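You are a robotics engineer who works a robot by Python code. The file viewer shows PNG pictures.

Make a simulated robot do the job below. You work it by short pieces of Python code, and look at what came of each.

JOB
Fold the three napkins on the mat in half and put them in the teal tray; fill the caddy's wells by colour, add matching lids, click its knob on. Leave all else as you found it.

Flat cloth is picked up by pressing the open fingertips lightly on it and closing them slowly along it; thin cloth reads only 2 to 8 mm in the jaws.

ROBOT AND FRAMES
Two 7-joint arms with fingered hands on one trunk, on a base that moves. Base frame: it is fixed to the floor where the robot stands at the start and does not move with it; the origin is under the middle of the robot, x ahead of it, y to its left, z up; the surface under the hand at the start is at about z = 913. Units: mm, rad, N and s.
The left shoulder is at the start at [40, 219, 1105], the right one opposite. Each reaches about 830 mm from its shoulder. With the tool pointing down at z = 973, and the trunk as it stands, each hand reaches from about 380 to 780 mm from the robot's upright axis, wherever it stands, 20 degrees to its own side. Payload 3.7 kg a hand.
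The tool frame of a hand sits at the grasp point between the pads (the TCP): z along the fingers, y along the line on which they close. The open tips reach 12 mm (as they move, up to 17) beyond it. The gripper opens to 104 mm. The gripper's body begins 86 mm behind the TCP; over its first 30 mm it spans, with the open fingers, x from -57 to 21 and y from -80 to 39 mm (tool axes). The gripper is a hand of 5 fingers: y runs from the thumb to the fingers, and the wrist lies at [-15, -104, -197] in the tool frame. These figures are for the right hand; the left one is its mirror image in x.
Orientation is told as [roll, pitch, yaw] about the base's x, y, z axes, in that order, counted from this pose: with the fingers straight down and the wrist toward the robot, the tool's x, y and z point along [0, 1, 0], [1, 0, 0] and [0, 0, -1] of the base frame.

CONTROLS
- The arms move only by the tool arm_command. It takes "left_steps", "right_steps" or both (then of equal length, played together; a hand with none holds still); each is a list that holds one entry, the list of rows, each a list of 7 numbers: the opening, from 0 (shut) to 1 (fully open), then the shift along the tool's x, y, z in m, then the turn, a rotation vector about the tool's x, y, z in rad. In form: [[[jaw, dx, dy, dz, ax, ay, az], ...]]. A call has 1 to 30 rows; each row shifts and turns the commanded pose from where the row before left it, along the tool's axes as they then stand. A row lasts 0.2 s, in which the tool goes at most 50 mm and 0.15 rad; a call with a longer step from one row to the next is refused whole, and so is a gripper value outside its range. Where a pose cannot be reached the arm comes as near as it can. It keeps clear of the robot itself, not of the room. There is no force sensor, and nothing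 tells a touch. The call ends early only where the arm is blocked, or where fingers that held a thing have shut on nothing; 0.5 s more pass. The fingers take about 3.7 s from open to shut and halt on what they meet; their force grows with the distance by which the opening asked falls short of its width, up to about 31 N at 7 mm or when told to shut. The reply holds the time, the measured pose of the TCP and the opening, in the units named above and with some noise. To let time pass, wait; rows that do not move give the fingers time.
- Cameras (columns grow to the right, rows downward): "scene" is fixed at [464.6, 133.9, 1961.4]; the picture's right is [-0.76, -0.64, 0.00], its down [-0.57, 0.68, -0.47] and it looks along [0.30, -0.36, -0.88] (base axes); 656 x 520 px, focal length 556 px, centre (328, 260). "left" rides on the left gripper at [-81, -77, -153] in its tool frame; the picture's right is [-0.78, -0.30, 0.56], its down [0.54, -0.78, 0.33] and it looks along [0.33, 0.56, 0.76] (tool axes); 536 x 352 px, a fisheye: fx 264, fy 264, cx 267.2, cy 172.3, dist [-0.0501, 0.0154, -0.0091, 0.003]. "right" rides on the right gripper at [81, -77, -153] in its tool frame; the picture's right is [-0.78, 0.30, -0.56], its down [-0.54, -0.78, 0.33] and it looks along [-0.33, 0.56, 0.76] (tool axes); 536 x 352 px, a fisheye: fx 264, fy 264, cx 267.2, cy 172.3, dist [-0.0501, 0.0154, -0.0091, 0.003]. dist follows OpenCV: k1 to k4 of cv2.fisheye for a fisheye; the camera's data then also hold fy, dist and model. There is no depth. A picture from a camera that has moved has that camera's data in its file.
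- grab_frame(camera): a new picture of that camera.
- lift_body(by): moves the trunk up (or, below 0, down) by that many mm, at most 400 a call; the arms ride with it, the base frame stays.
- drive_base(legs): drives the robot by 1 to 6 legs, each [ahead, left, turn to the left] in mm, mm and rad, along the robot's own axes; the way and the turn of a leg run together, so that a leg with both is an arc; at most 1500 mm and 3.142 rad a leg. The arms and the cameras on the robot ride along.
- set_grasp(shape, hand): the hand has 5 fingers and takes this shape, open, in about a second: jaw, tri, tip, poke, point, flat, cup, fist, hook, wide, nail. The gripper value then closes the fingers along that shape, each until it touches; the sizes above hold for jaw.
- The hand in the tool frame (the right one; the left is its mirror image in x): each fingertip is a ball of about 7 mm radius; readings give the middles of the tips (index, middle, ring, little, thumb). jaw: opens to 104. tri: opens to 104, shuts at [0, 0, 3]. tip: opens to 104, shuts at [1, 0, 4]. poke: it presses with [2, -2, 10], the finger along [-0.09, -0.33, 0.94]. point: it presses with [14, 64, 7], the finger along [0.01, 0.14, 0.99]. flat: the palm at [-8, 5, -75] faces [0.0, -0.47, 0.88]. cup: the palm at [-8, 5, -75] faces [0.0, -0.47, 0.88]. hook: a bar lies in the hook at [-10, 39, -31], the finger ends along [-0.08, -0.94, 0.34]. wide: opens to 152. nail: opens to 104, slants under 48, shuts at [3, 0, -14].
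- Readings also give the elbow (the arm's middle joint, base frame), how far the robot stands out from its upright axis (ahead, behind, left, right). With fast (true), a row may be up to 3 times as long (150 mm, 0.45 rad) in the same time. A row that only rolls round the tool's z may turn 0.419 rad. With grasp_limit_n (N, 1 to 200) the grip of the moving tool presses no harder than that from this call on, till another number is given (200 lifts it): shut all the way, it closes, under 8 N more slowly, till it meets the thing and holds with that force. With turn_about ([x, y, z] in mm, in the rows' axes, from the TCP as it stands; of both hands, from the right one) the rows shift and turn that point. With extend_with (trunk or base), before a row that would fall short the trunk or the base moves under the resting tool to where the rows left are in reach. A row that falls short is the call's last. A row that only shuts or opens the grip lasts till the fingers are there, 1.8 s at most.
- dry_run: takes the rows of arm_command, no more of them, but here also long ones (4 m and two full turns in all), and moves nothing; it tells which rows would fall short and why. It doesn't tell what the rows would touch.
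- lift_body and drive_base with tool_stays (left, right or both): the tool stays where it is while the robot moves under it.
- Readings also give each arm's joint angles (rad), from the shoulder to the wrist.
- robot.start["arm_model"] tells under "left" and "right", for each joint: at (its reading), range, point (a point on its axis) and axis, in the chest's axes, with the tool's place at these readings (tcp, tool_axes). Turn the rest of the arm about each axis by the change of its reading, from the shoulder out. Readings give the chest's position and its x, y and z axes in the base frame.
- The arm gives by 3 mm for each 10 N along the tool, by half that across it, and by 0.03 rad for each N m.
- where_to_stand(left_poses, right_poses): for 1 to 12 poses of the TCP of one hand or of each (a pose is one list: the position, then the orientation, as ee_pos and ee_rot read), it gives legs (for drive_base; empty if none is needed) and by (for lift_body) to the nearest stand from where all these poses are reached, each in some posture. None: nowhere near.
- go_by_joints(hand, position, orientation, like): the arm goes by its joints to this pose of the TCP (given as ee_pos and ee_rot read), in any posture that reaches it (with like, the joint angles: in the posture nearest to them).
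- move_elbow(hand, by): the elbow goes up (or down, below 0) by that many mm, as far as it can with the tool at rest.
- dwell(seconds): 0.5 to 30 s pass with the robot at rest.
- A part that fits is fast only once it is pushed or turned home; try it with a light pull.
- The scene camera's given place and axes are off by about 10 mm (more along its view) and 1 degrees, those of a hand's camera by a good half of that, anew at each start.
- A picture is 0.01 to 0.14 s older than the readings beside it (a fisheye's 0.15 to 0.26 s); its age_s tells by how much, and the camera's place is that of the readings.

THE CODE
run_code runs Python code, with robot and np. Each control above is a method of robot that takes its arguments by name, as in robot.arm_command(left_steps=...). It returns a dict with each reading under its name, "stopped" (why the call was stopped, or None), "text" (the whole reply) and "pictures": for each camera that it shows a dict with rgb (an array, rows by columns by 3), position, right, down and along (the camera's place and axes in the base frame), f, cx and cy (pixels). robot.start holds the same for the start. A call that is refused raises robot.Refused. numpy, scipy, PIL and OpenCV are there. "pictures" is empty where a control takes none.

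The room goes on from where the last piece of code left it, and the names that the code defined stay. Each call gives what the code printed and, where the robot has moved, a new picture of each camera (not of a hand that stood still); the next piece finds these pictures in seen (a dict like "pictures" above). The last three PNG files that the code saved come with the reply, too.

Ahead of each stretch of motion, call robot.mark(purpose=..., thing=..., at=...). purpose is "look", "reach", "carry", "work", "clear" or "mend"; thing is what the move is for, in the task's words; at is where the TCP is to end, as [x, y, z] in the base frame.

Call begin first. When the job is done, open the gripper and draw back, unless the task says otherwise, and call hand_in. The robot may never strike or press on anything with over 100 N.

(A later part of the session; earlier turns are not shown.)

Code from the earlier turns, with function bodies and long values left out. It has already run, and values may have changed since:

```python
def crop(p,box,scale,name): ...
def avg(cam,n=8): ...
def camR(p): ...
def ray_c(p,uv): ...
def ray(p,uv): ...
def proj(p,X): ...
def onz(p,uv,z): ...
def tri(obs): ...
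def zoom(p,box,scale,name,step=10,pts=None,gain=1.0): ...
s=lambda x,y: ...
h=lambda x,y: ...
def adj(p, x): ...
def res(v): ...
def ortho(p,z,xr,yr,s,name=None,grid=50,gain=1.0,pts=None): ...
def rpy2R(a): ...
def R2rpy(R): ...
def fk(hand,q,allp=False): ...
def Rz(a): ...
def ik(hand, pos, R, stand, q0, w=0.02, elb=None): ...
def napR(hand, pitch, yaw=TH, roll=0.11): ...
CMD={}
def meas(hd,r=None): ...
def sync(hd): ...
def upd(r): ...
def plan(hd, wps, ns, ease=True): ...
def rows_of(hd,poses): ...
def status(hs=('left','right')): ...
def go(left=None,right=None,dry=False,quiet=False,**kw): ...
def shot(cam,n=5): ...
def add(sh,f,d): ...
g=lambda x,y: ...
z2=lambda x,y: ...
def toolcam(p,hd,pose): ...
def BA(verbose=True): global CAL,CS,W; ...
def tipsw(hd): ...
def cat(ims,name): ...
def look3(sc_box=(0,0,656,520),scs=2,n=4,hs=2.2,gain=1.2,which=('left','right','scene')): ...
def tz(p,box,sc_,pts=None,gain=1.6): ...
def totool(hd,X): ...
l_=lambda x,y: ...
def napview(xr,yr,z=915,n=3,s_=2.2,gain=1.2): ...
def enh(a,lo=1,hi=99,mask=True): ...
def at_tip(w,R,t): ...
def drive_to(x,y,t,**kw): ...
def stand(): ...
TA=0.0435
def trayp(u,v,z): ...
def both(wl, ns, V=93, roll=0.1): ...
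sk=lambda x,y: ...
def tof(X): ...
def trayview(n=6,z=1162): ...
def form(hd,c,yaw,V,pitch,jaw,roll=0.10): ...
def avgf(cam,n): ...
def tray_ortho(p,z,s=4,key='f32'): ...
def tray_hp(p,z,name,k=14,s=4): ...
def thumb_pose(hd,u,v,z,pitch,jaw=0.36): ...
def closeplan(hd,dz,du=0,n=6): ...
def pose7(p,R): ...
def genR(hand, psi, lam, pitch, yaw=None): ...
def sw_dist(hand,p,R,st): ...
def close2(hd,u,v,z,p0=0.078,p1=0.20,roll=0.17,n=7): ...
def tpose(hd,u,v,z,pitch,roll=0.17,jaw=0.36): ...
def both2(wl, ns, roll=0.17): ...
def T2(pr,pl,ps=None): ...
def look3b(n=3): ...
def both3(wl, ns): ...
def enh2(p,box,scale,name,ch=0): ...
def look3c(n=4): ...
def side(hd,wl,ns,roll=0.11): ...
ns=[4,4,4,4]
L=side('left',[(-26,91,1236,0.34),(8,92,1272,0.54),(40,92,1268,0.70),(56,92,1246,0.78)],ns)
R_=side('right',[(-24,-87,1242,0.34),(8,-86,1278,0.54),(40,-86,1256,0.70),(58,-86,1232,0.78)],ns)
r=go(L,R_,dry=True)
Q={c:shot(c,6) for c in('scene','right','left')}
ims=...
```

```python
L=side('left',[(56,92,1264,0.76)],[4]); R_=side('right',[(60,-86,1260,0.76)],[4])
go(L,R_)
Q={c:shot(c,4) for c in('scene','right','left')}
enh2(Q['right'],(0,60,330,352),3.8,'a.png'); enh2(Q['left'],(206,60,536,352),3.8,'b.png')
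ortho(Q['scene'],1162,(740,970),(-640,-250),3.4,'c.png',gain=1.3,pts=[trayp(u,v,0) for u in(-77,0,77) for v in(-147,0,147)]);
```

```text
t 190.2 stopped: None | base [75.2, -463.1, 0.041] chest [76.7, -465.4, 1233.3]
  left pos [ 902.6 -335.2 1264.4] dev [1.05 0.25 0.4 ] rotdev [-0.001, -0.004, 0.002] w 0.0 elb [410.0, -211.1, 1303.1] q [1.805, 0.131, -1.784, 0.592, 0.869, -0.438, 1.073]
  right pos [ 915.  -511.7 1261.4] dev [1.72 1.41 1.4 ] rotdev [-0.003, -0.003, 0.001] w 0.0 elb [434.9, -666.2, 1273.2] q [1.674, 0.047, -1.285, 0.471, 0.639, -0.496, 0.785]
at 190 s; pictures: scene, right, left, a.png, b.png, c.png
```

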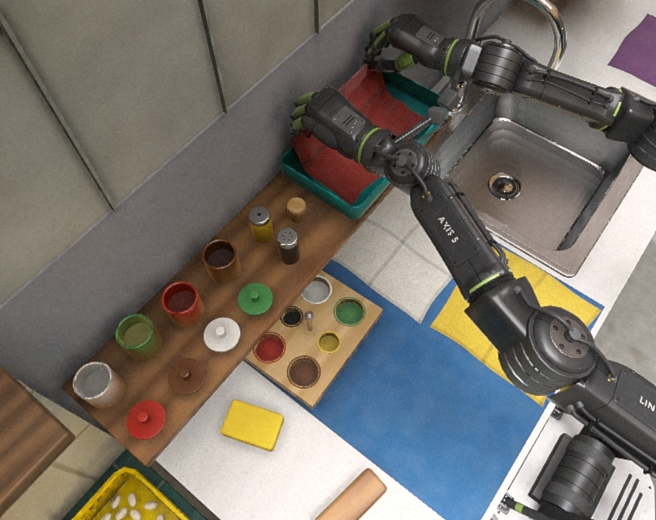

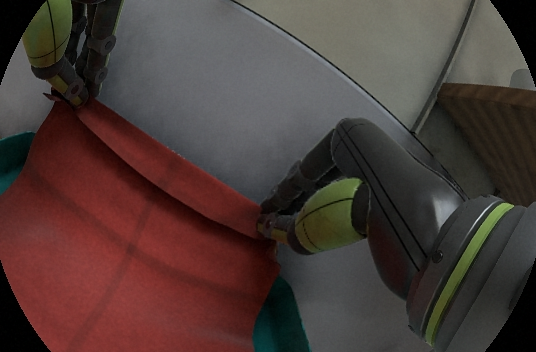

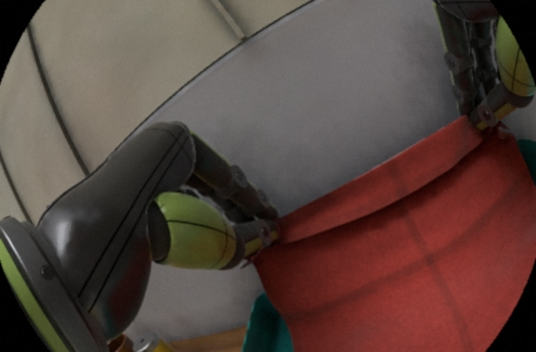

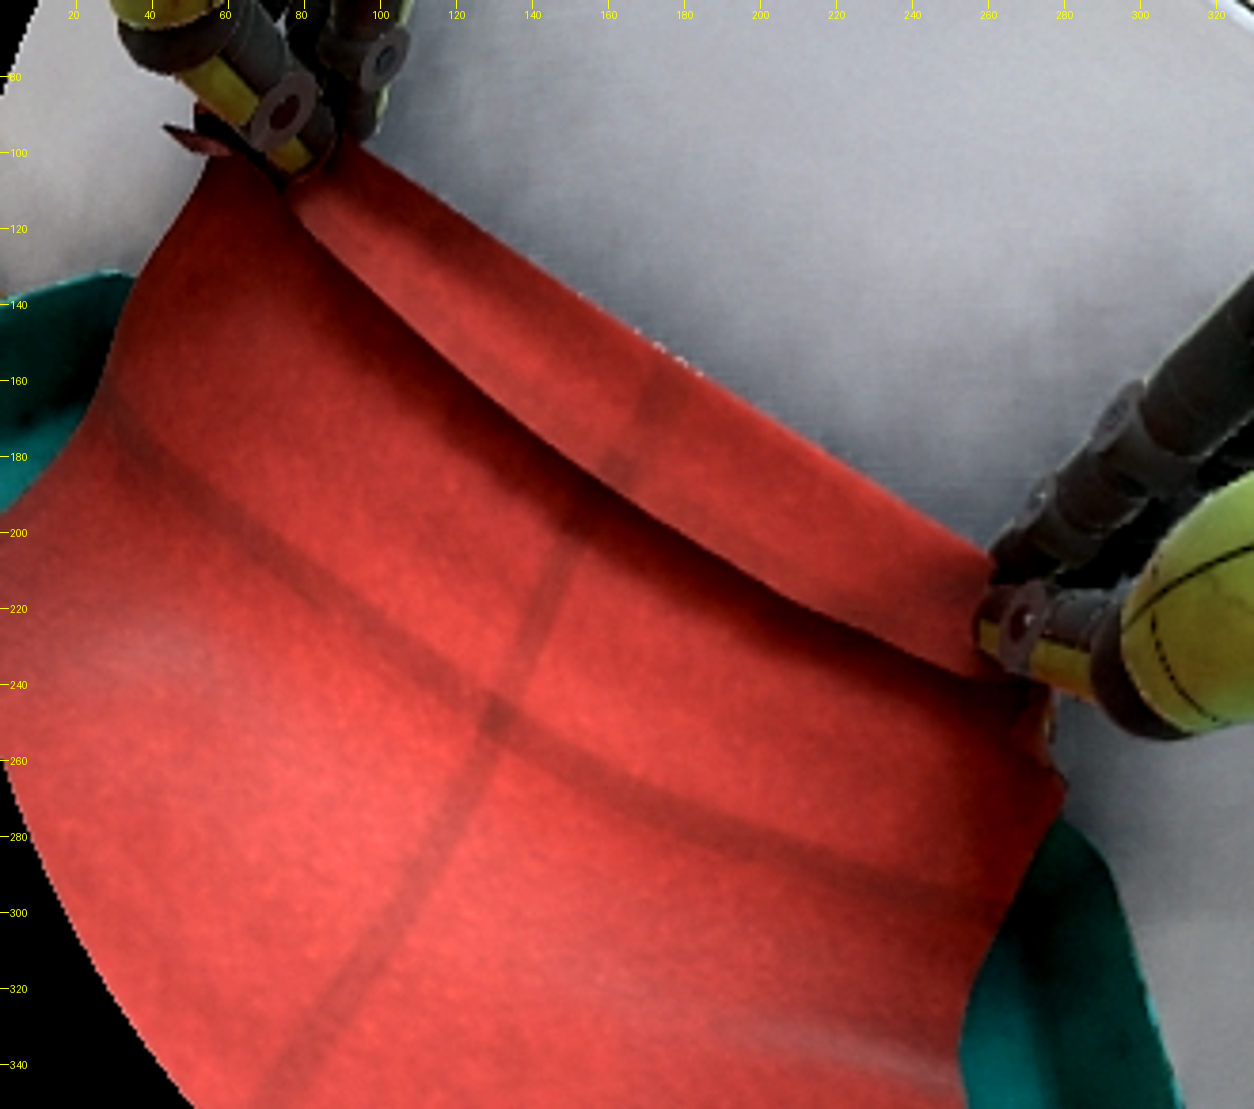

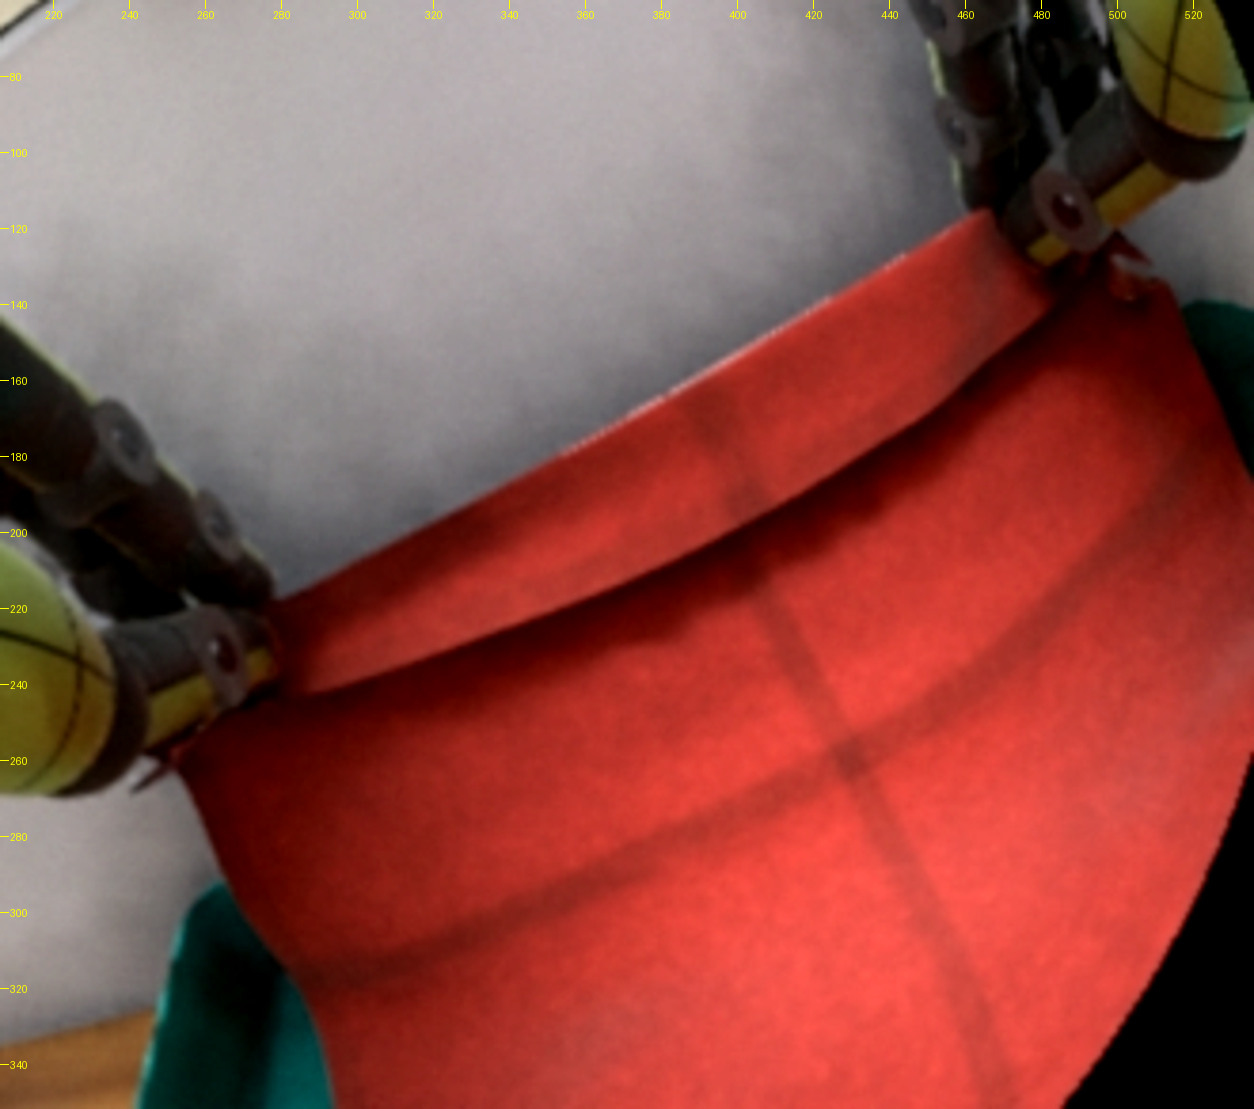

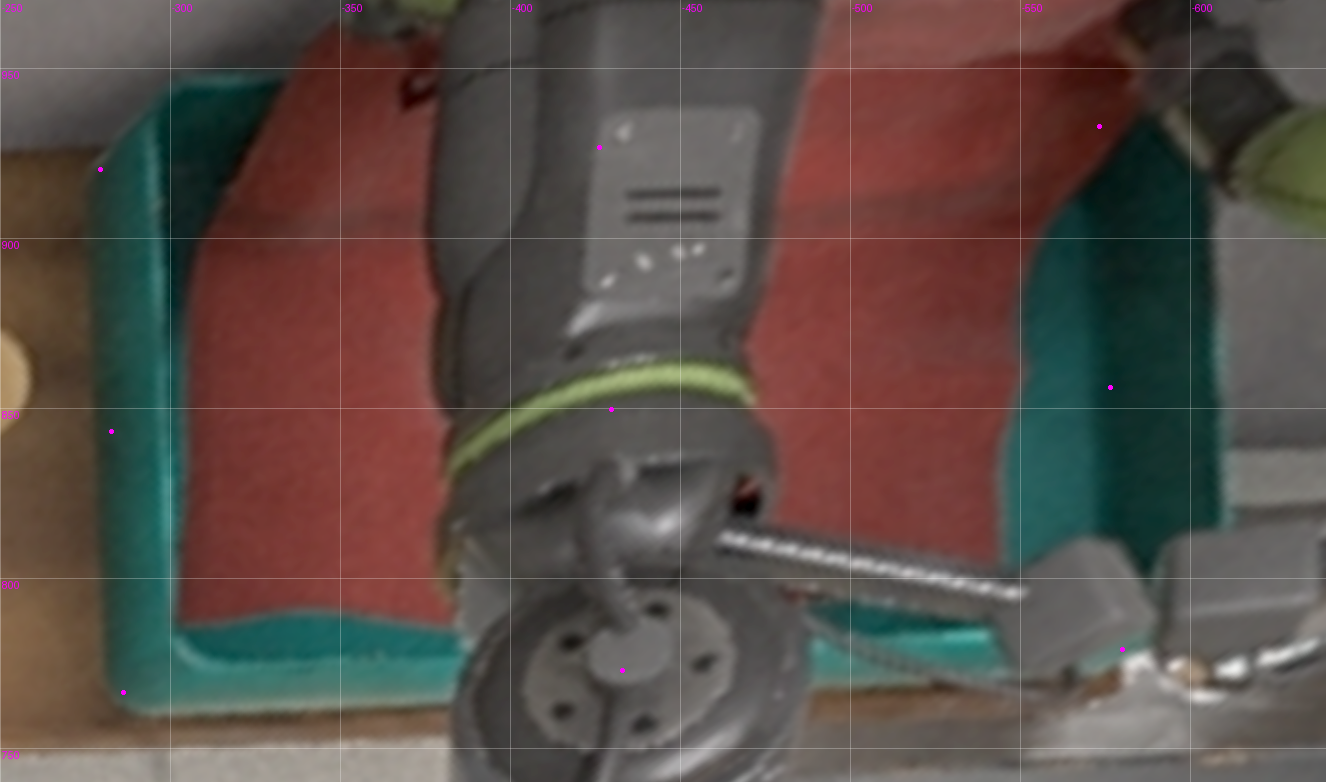

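```python
robot.mark(purpose='work',thing='red napkin',at=trayp(-8,3,1185).tolist())
ns=[3,4,4,3]
L=side('left',[(53,92,1252,0.76),(27,92,1223,0.60),(2,92,1198,0.42),(-12,92,1185,0.32)],ns)
R_=side('right',[(56,-86,1240,0.76),(33,-86,1214,0.60),(10,-86,1194,0.42),(-4,-86,1185,0.32)],ns)
go(L,R_); Q=look3c()
```

```text
t 193.5 stopped: None | base [75.2, -463.1, 0.041] chest [76.5, -465.8, 1233.1]
  left pos [ 833.2 -339.3 1186. ] dev [-0.41 -0.89  1.  ] rotdev [-0.002, -0.008, -0.004] w 0.0 elb [402.8, -178.9, 1311.0] q [1.833, 0.234, -1.765, 0.817, 1.299, -0.798, 0.798]
  right pos [ 850.1 -515.2 1186.3] dev [0.76 0.69 1.3 ] rotdev [-0.001, -0.005, 0.001] w 0.0 elb [435.1, -695.9, 1269.9] q [1.667, 0.143, -1.295, 0.682, 0.97, -0.937, 0.639]
at 193 s; pictures: scene, right, left, a.png, b.png, c.png
```

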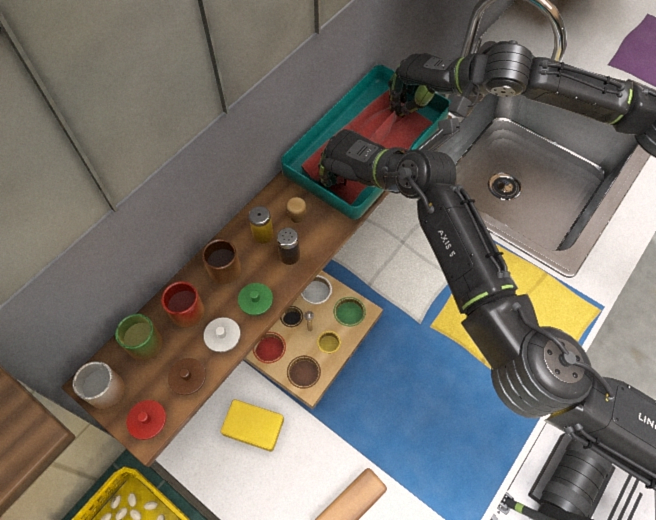

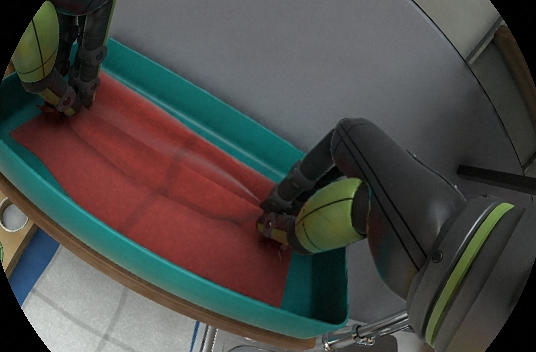

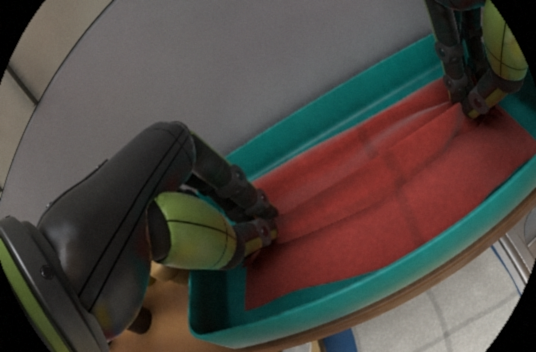

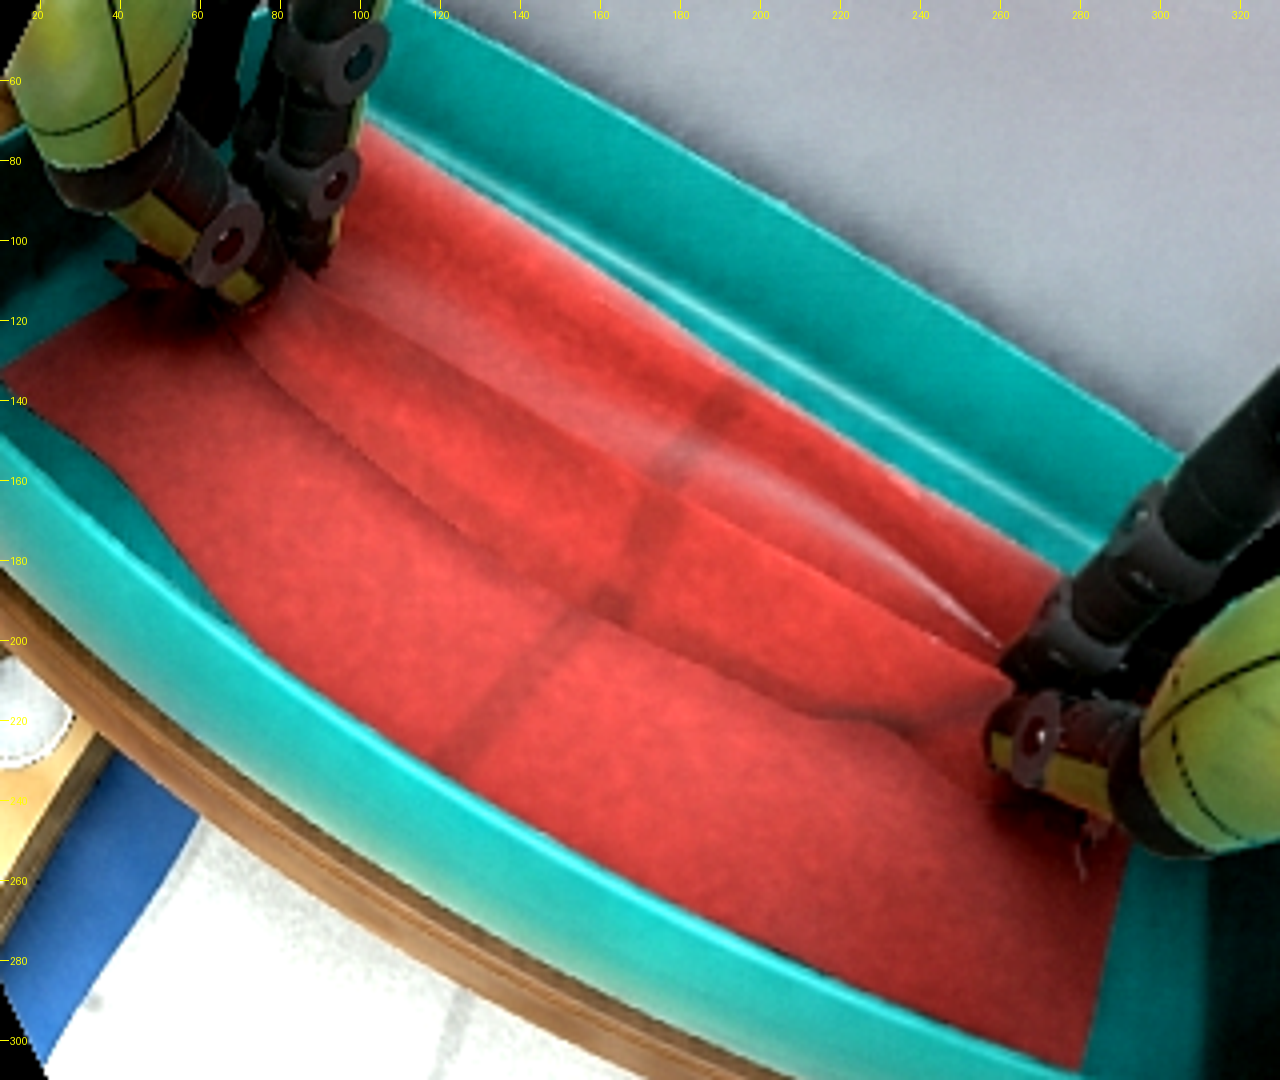

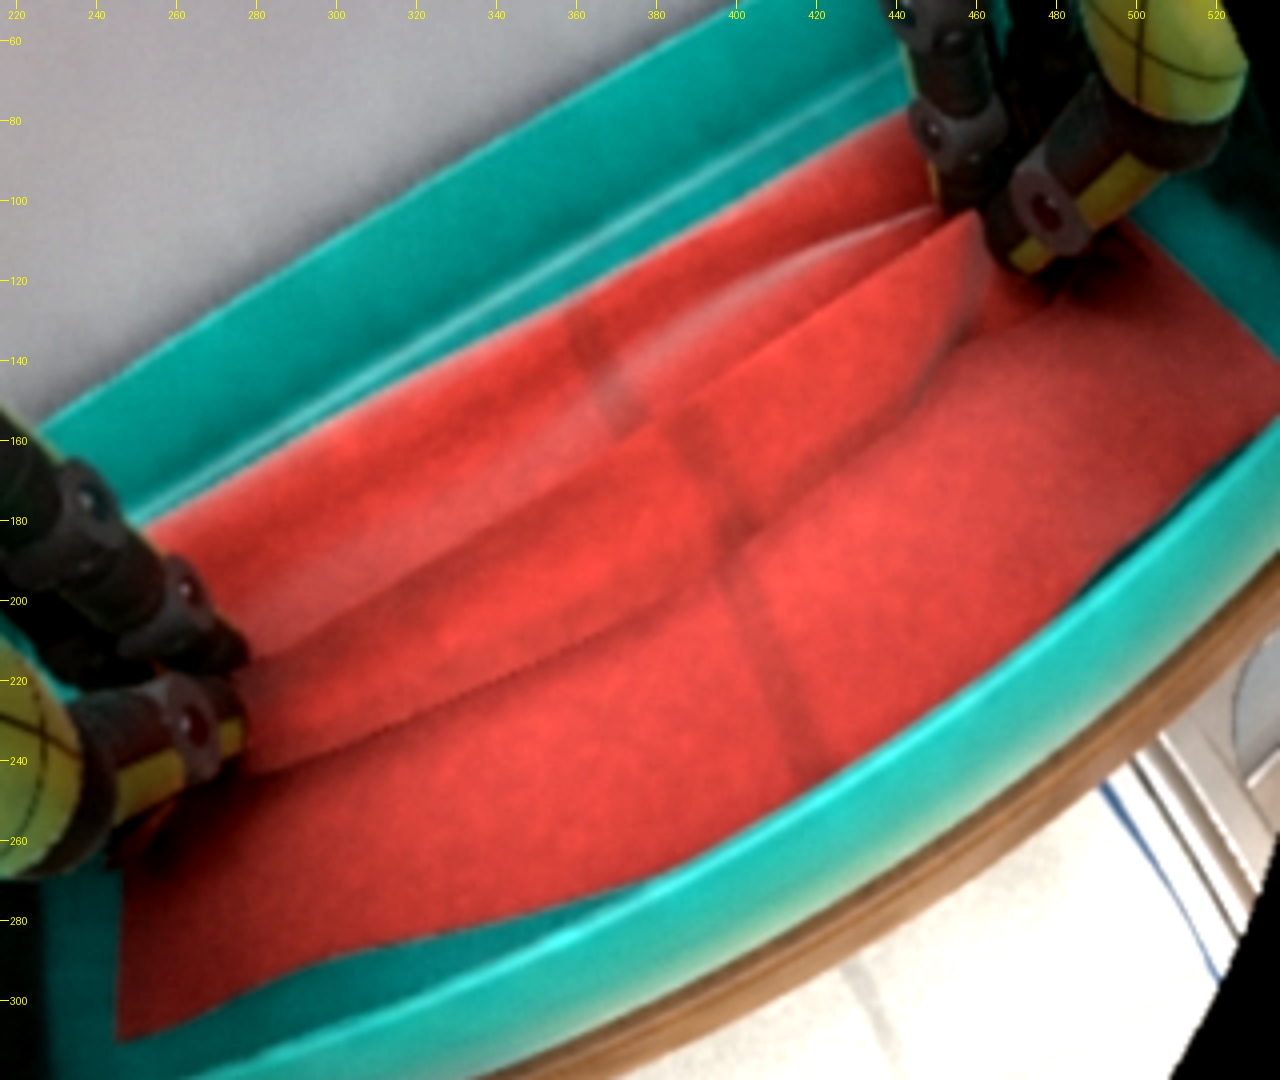

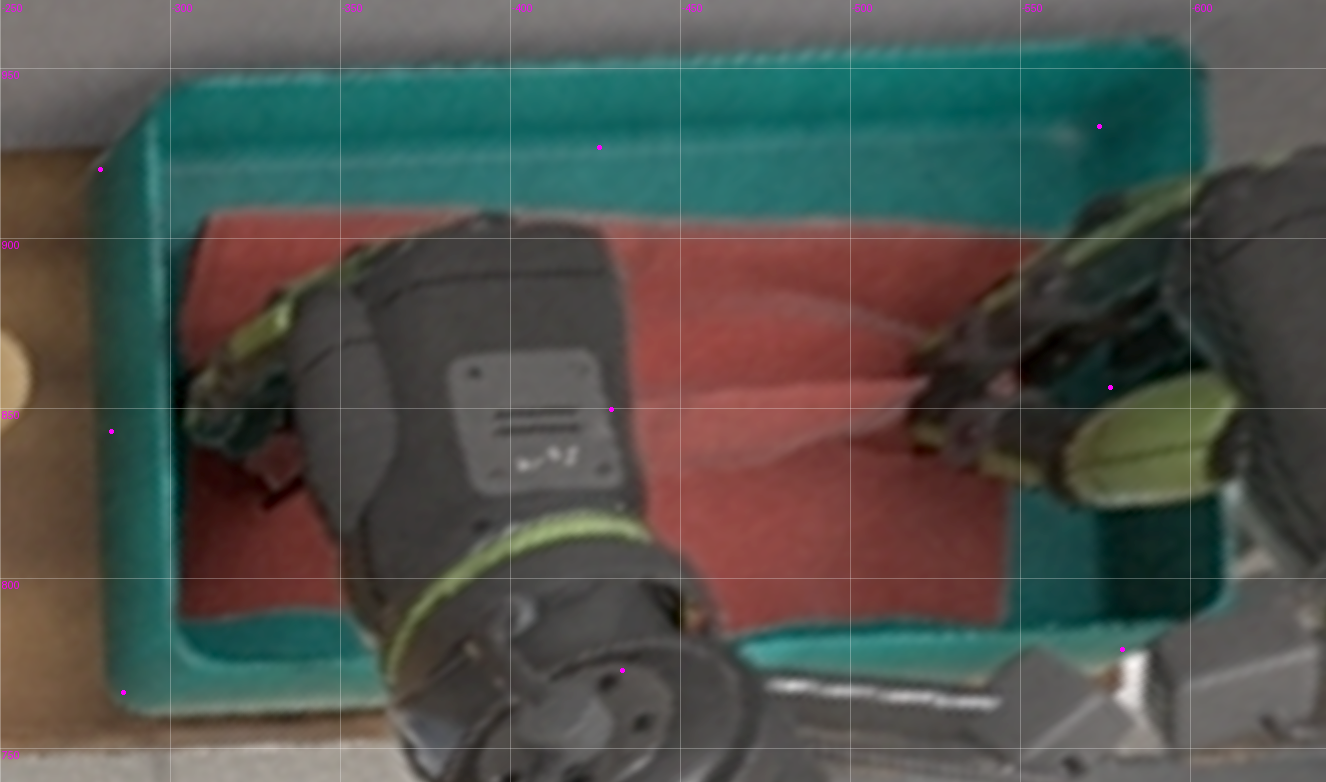

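```python
ns=[3,4]
L=side('left',[(-18,92,1195,0.26),(-33,92,1195,0.17)],ns)
R_=side('right',[(-14,-86,1197,0.26),(-35,-86,1197,0.17)],ns)
go(L,R_); Q=look3c()
```

```text
t 195.3 stopped: None | base [75.2, -463.1, 0.041] chest [76.7, -465.7, 1233.1]
  left pos [ 812.5 -339.3 1195.7] dev [-0.13  0.02  0.7 ] rotdev [-0.002, -0.006, -0.002] w 0.0 elb [404.1, -192.0, 1318.9] q [1.852, 0.19, -1.689, 0.71, 1.443, -0.977, 0.634]
  right pos [ 819.  -516.2 1197.5] dev [0.63 1.04 0.5 ] rotdev [0.0, -0.006, 0.0] w 0.0 elb [433.0, -695.1, 1285.1] q [1.714, 0.136, -1.253, 0.681, 1.058, -1.126, 0.585]
at 195 s; pictures: scene, right, left, a.png, b.png, c.png
```

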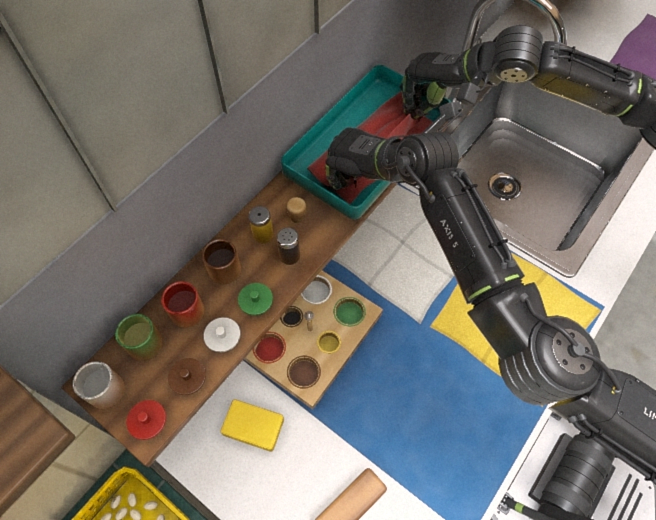

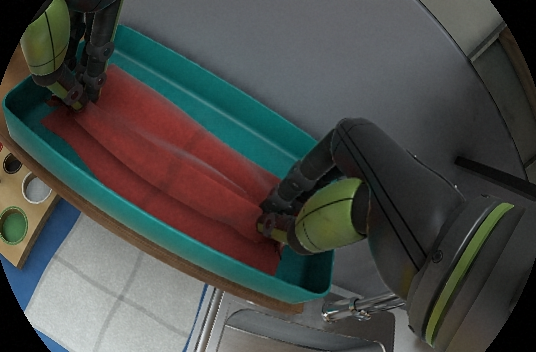

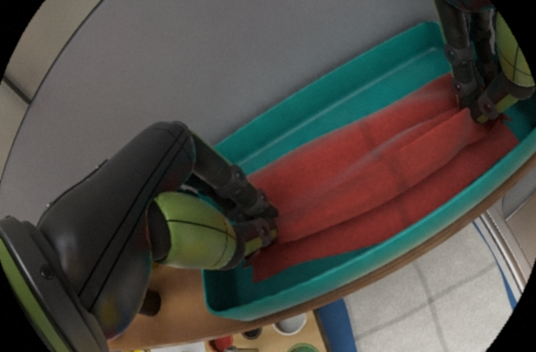

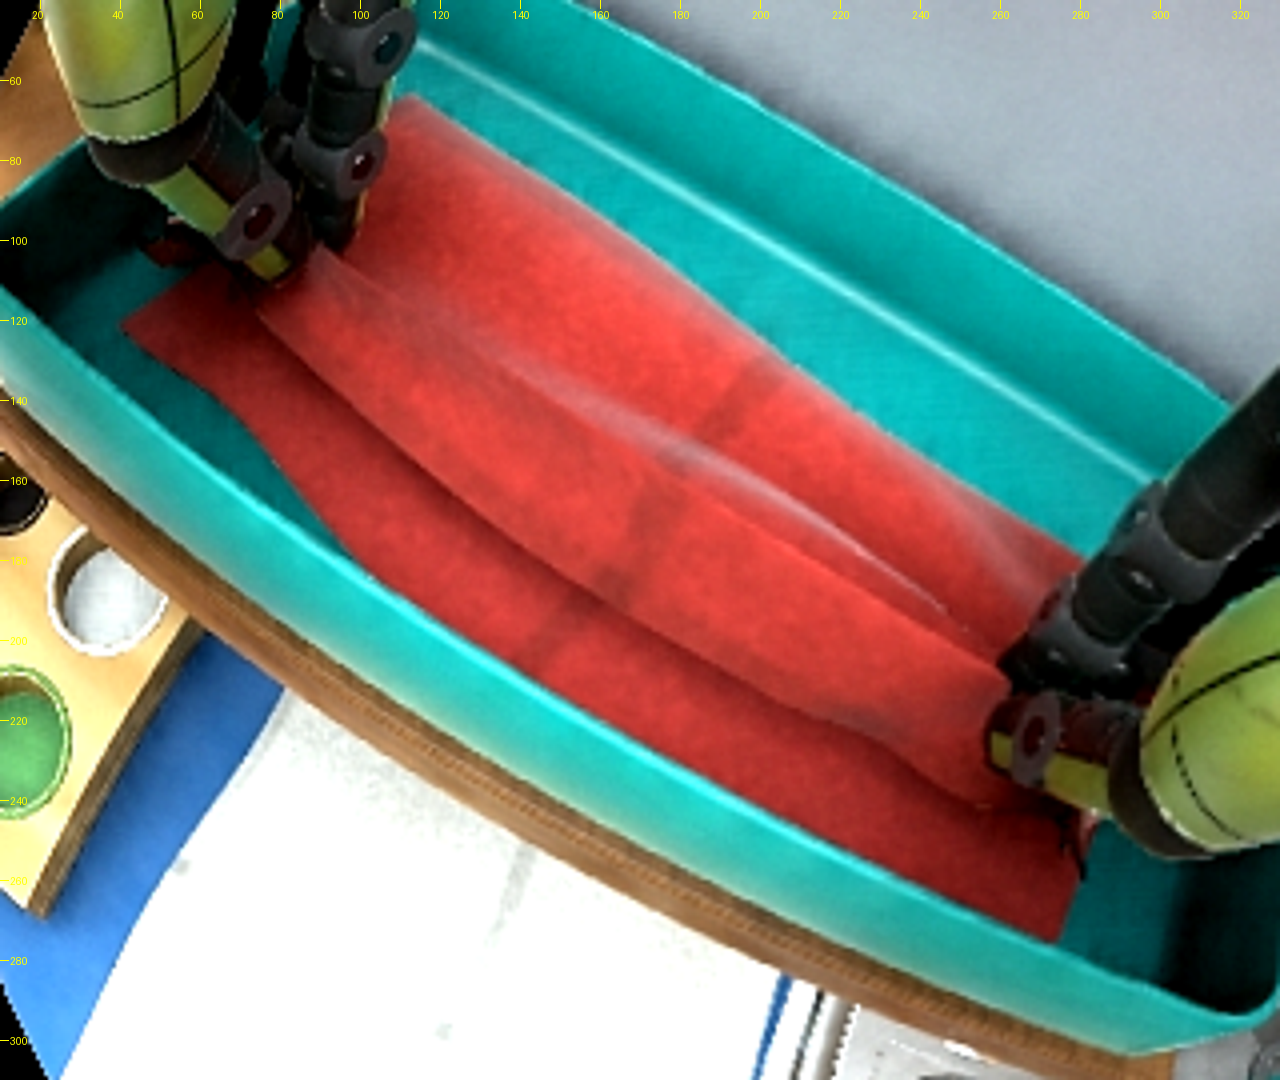

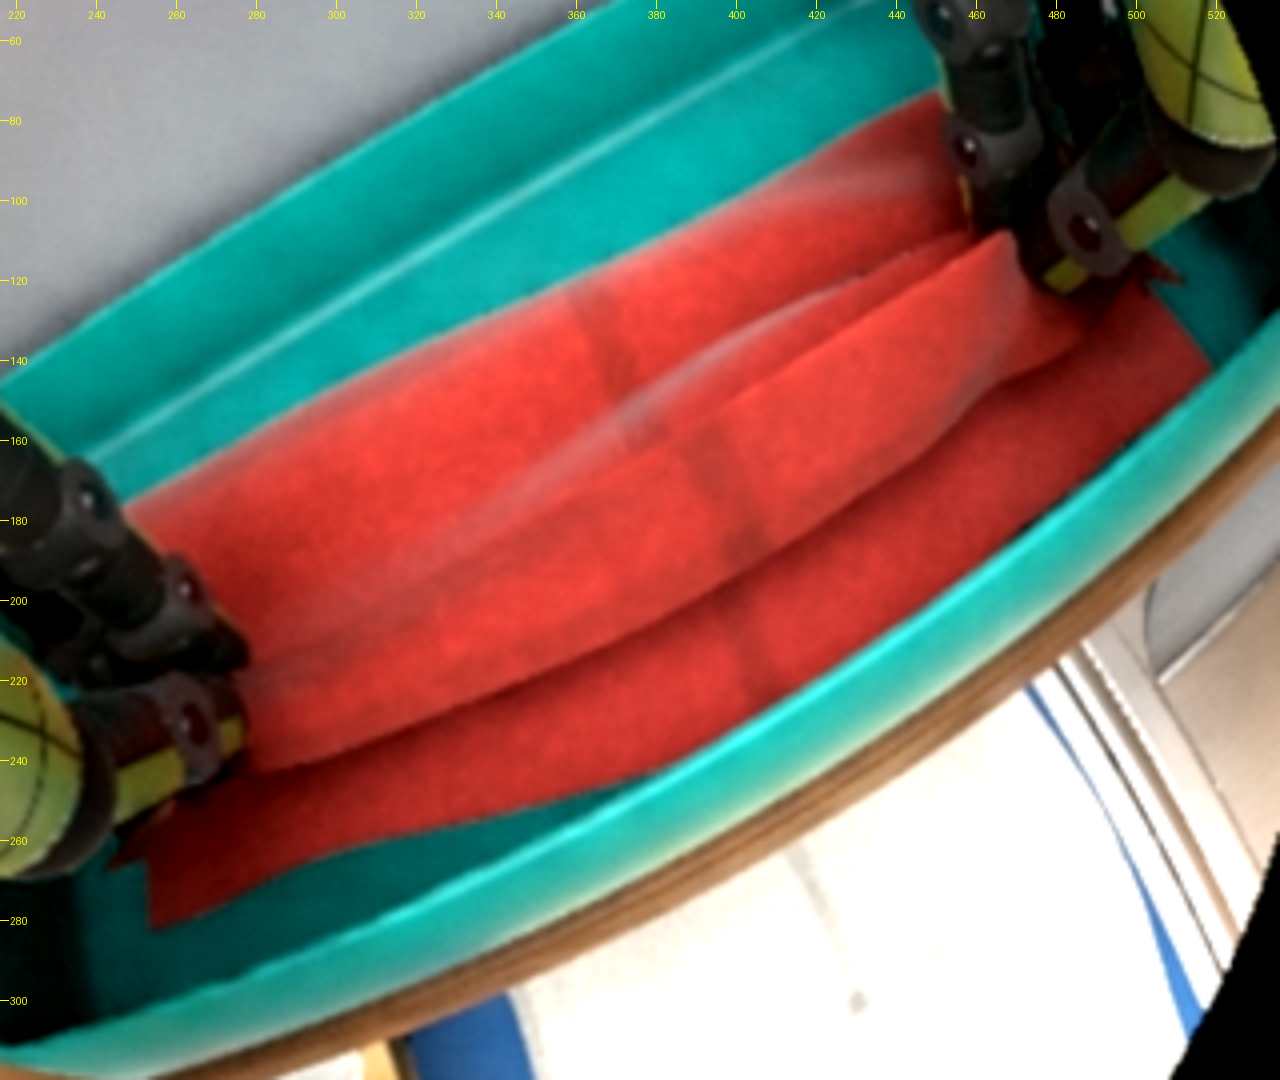

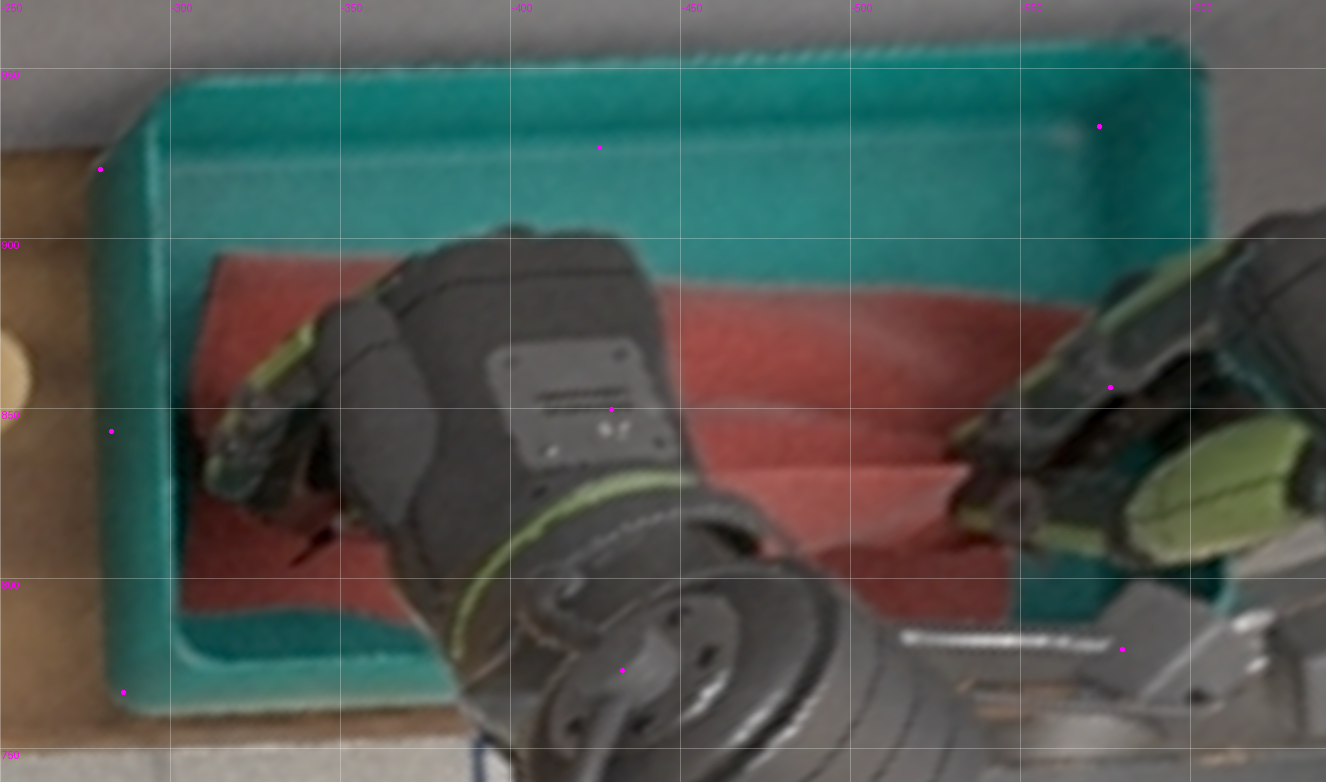

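```python
L=side('left',[(-27,92,1179,0.17)],[4])
R_=side('right',[(-29,-86,1182,0.17)],[4])
go(L,R_); Q=look3c()
```

```text
t 196.5 stopped: None | base [75.2, -463.1, 0.041] chest [76.3, -465.6, 1233.1]
  left pos [ 818.  -339.2 1181.1] dev [-0.62 -0.14  2.1 ] rotdev [-0.004, -0.006, -0.002] w 0.0 elb [407.1, -195.9, 1309.8] q [1.822, 0.18, -1.688, 0.686, 1.433, -0.951, 0.625]
  right pos [ 824.8 -515.9 1183.8] dev [0.43 1.08 1.8 ] rotdev [0.0, -0.006, 0.0] w 0.0 elb [434.9, -690.1, 1277.9] q [1.691, 0.122, -1.253, 0.648, 1.051, -1.096, 0.571]
at 196 s; pictures: scene, right, left, a.png, b.png, c.png
```

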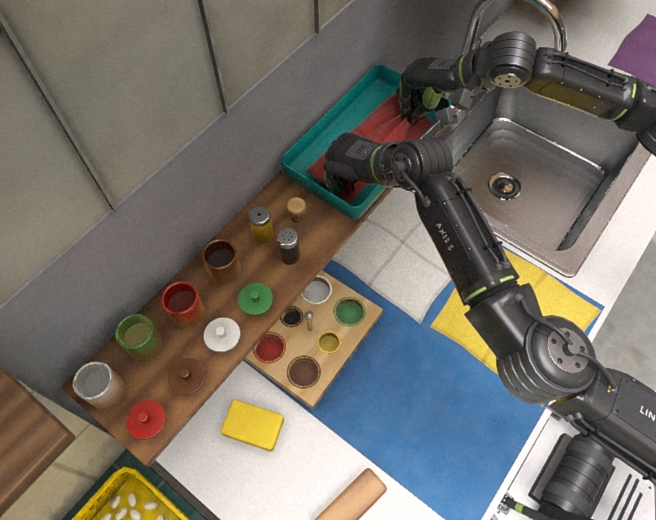

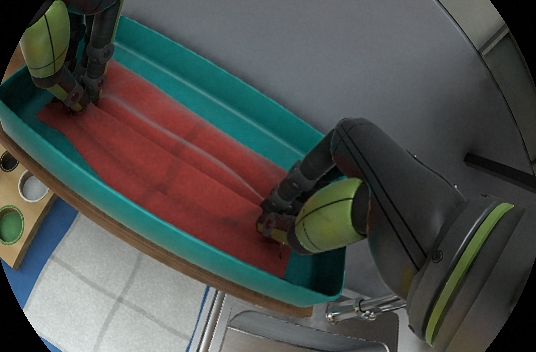

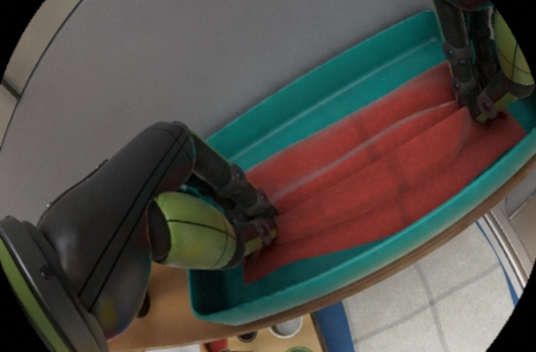

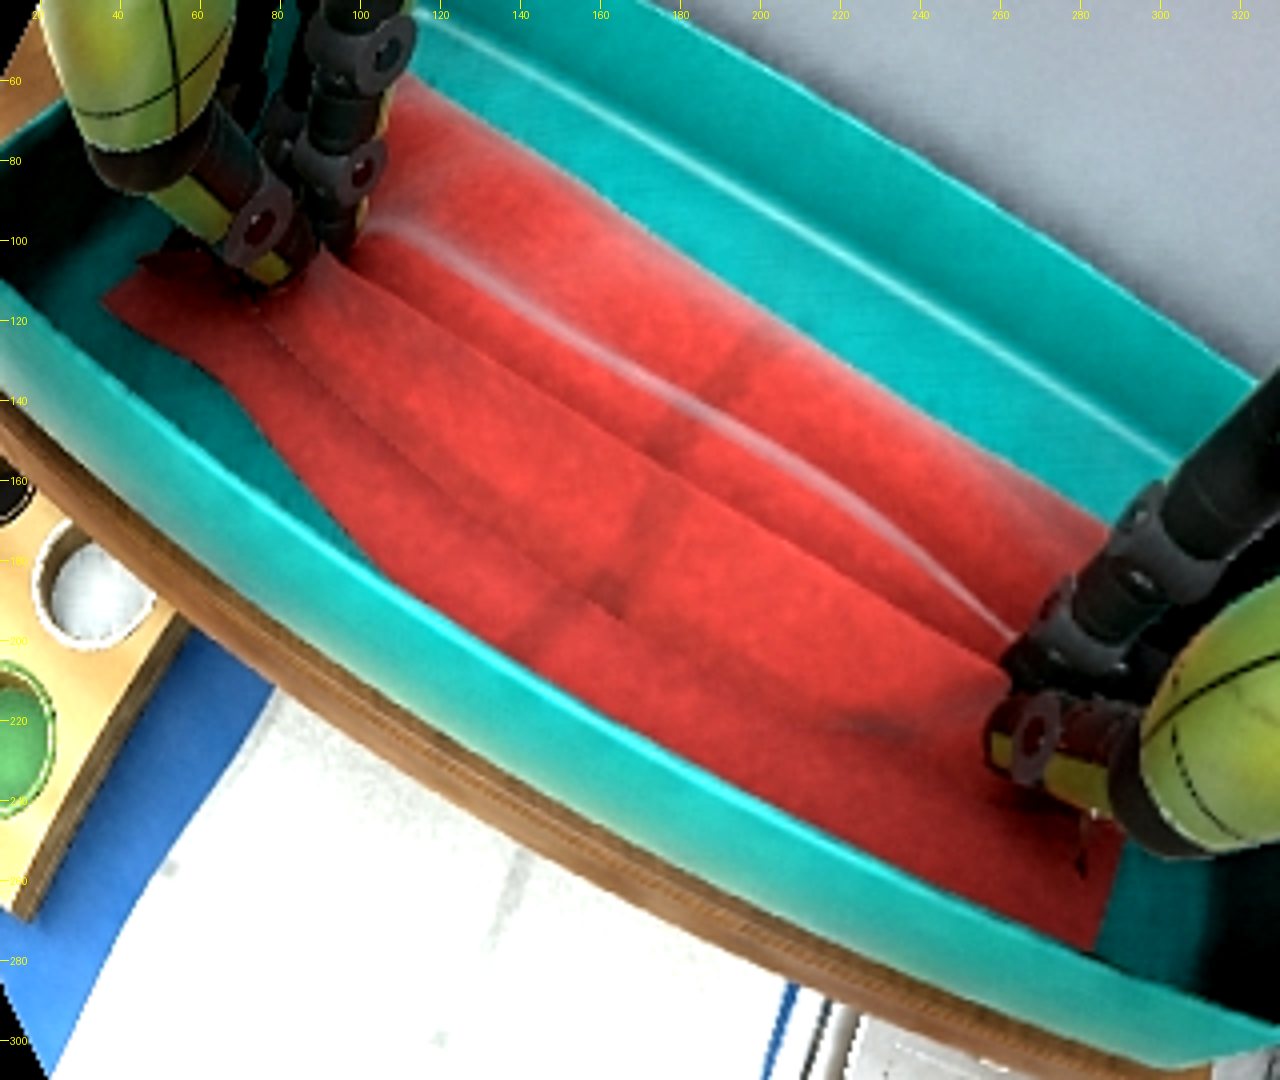

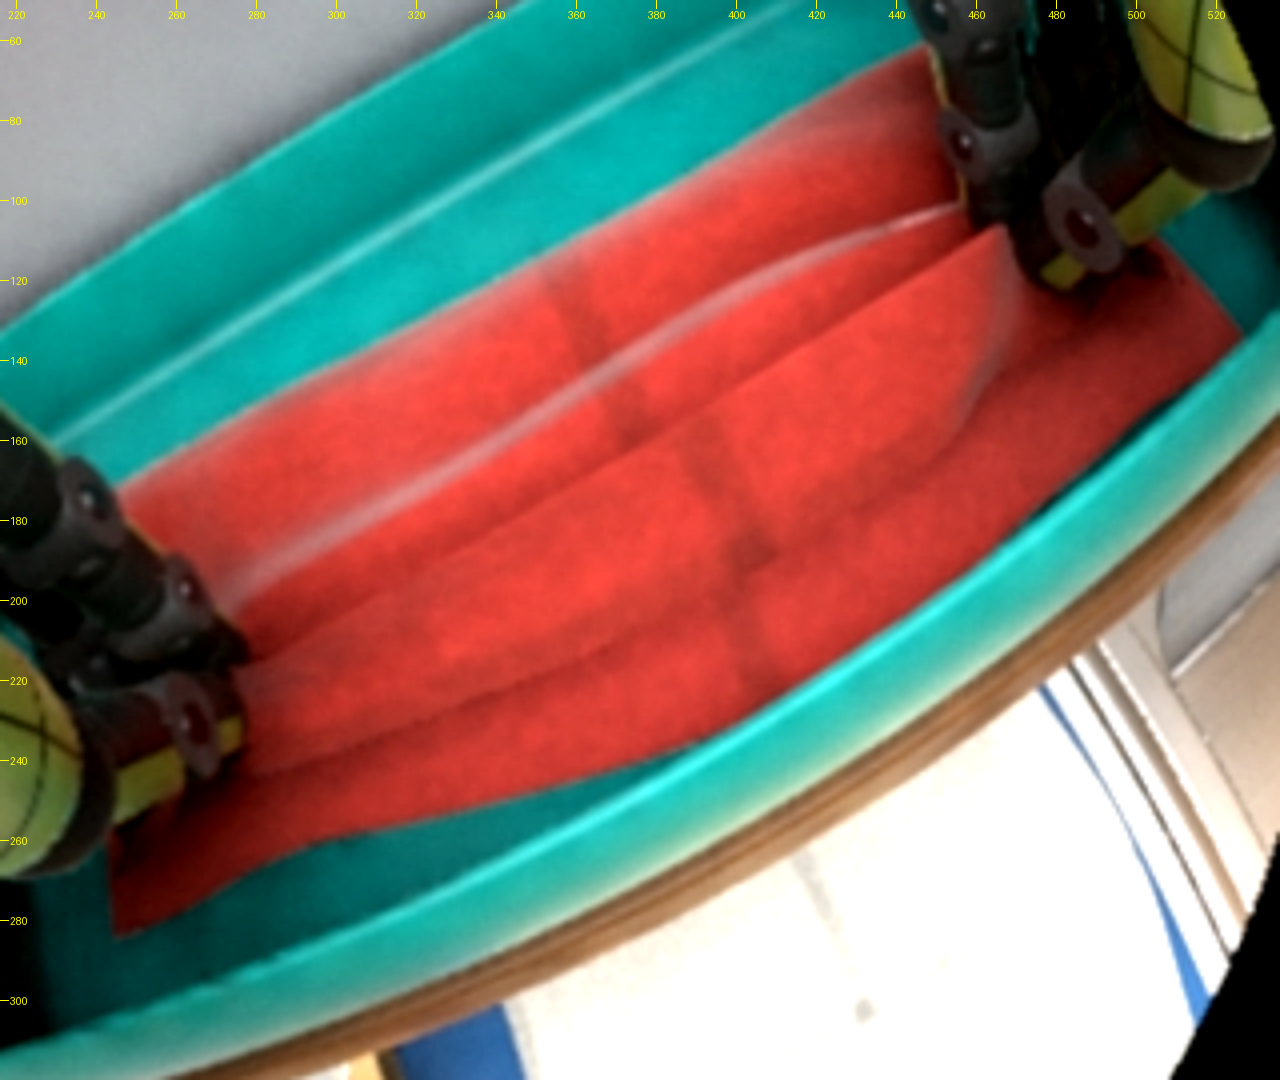

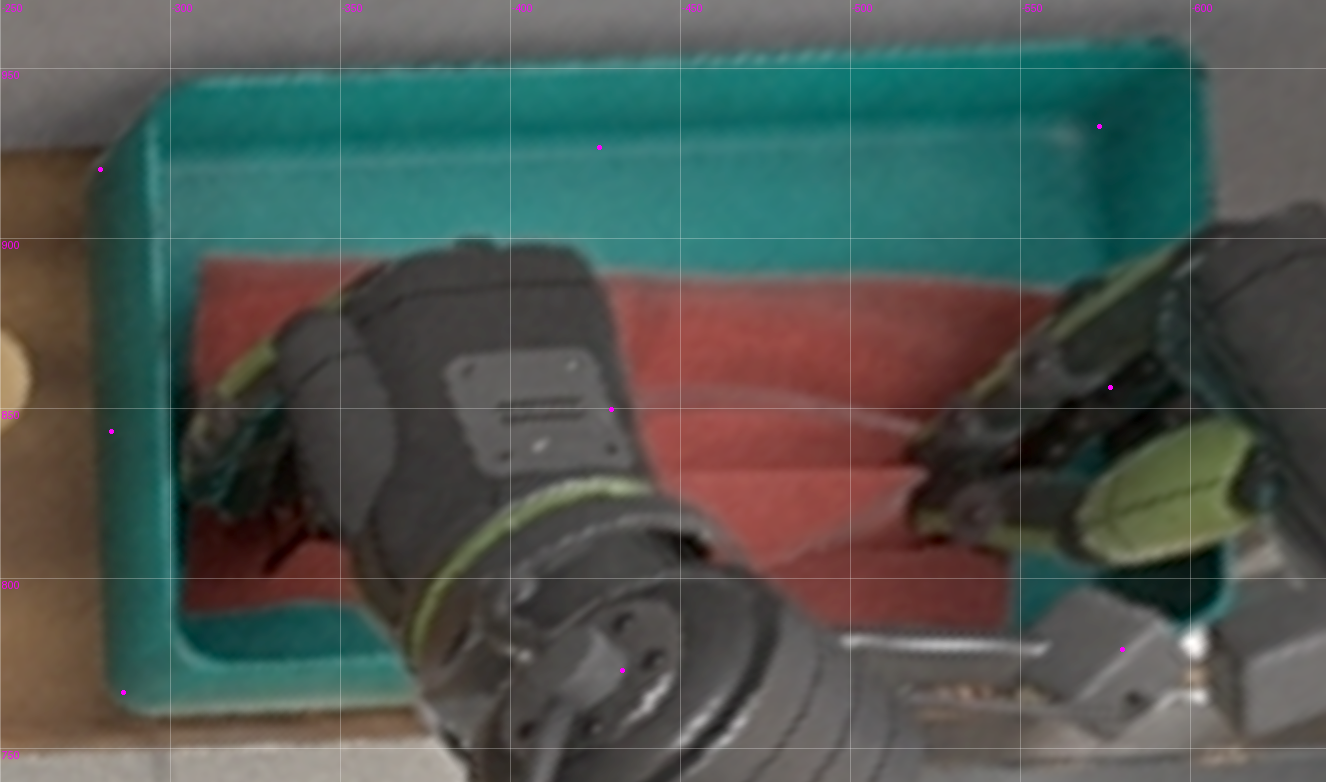

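```python
robot.mark(purpose='clear',thing='red napkin',at=trayp(-32,3,1225).tolist())
def rel(hd,j=0.2,up=42,du=-3):
    p,R,_=CMD[hd]; rows=[(p,R,j)]
    CMD[hd]=(p,R,j); rows+=plan(hd,[(p+Rz(TA)@np.array([du,0,up]),None,j)],[6]); CMD[hd]=(p,R,0.0)
    return rows
go(rel('left'),rel('right')); Q=look3c()
```

```text
t 198.8 stopped: None | base [75.2, -463.1, 0.041] chest [76.4, -465.5, 1233.1]
  left pos [ 815.3 -337.9 1221.7] dev [-0.33  1.29  0.7 ] rotdev [0.0, -0.004, -0.001] w 20.6 elb [404.0, -209.9, 1325.9] q [1.871, 0.134, -1.635, 0.581, 1.463, -1.025, 0.536]
  right pos [ 822.2 -516.4 1224.7] dev [0.83 0.71 0.7 ] rotdev [0.0, -0.004, 0.0] w 21.1 elb [429.9, -675.1, 1302.9] q [1.768, 0.072, -1.213, 0.536, 1.075, -1.141, 0.496]
at 199 s; pictures: scene, right, left, a.png, b.png, c.png
```

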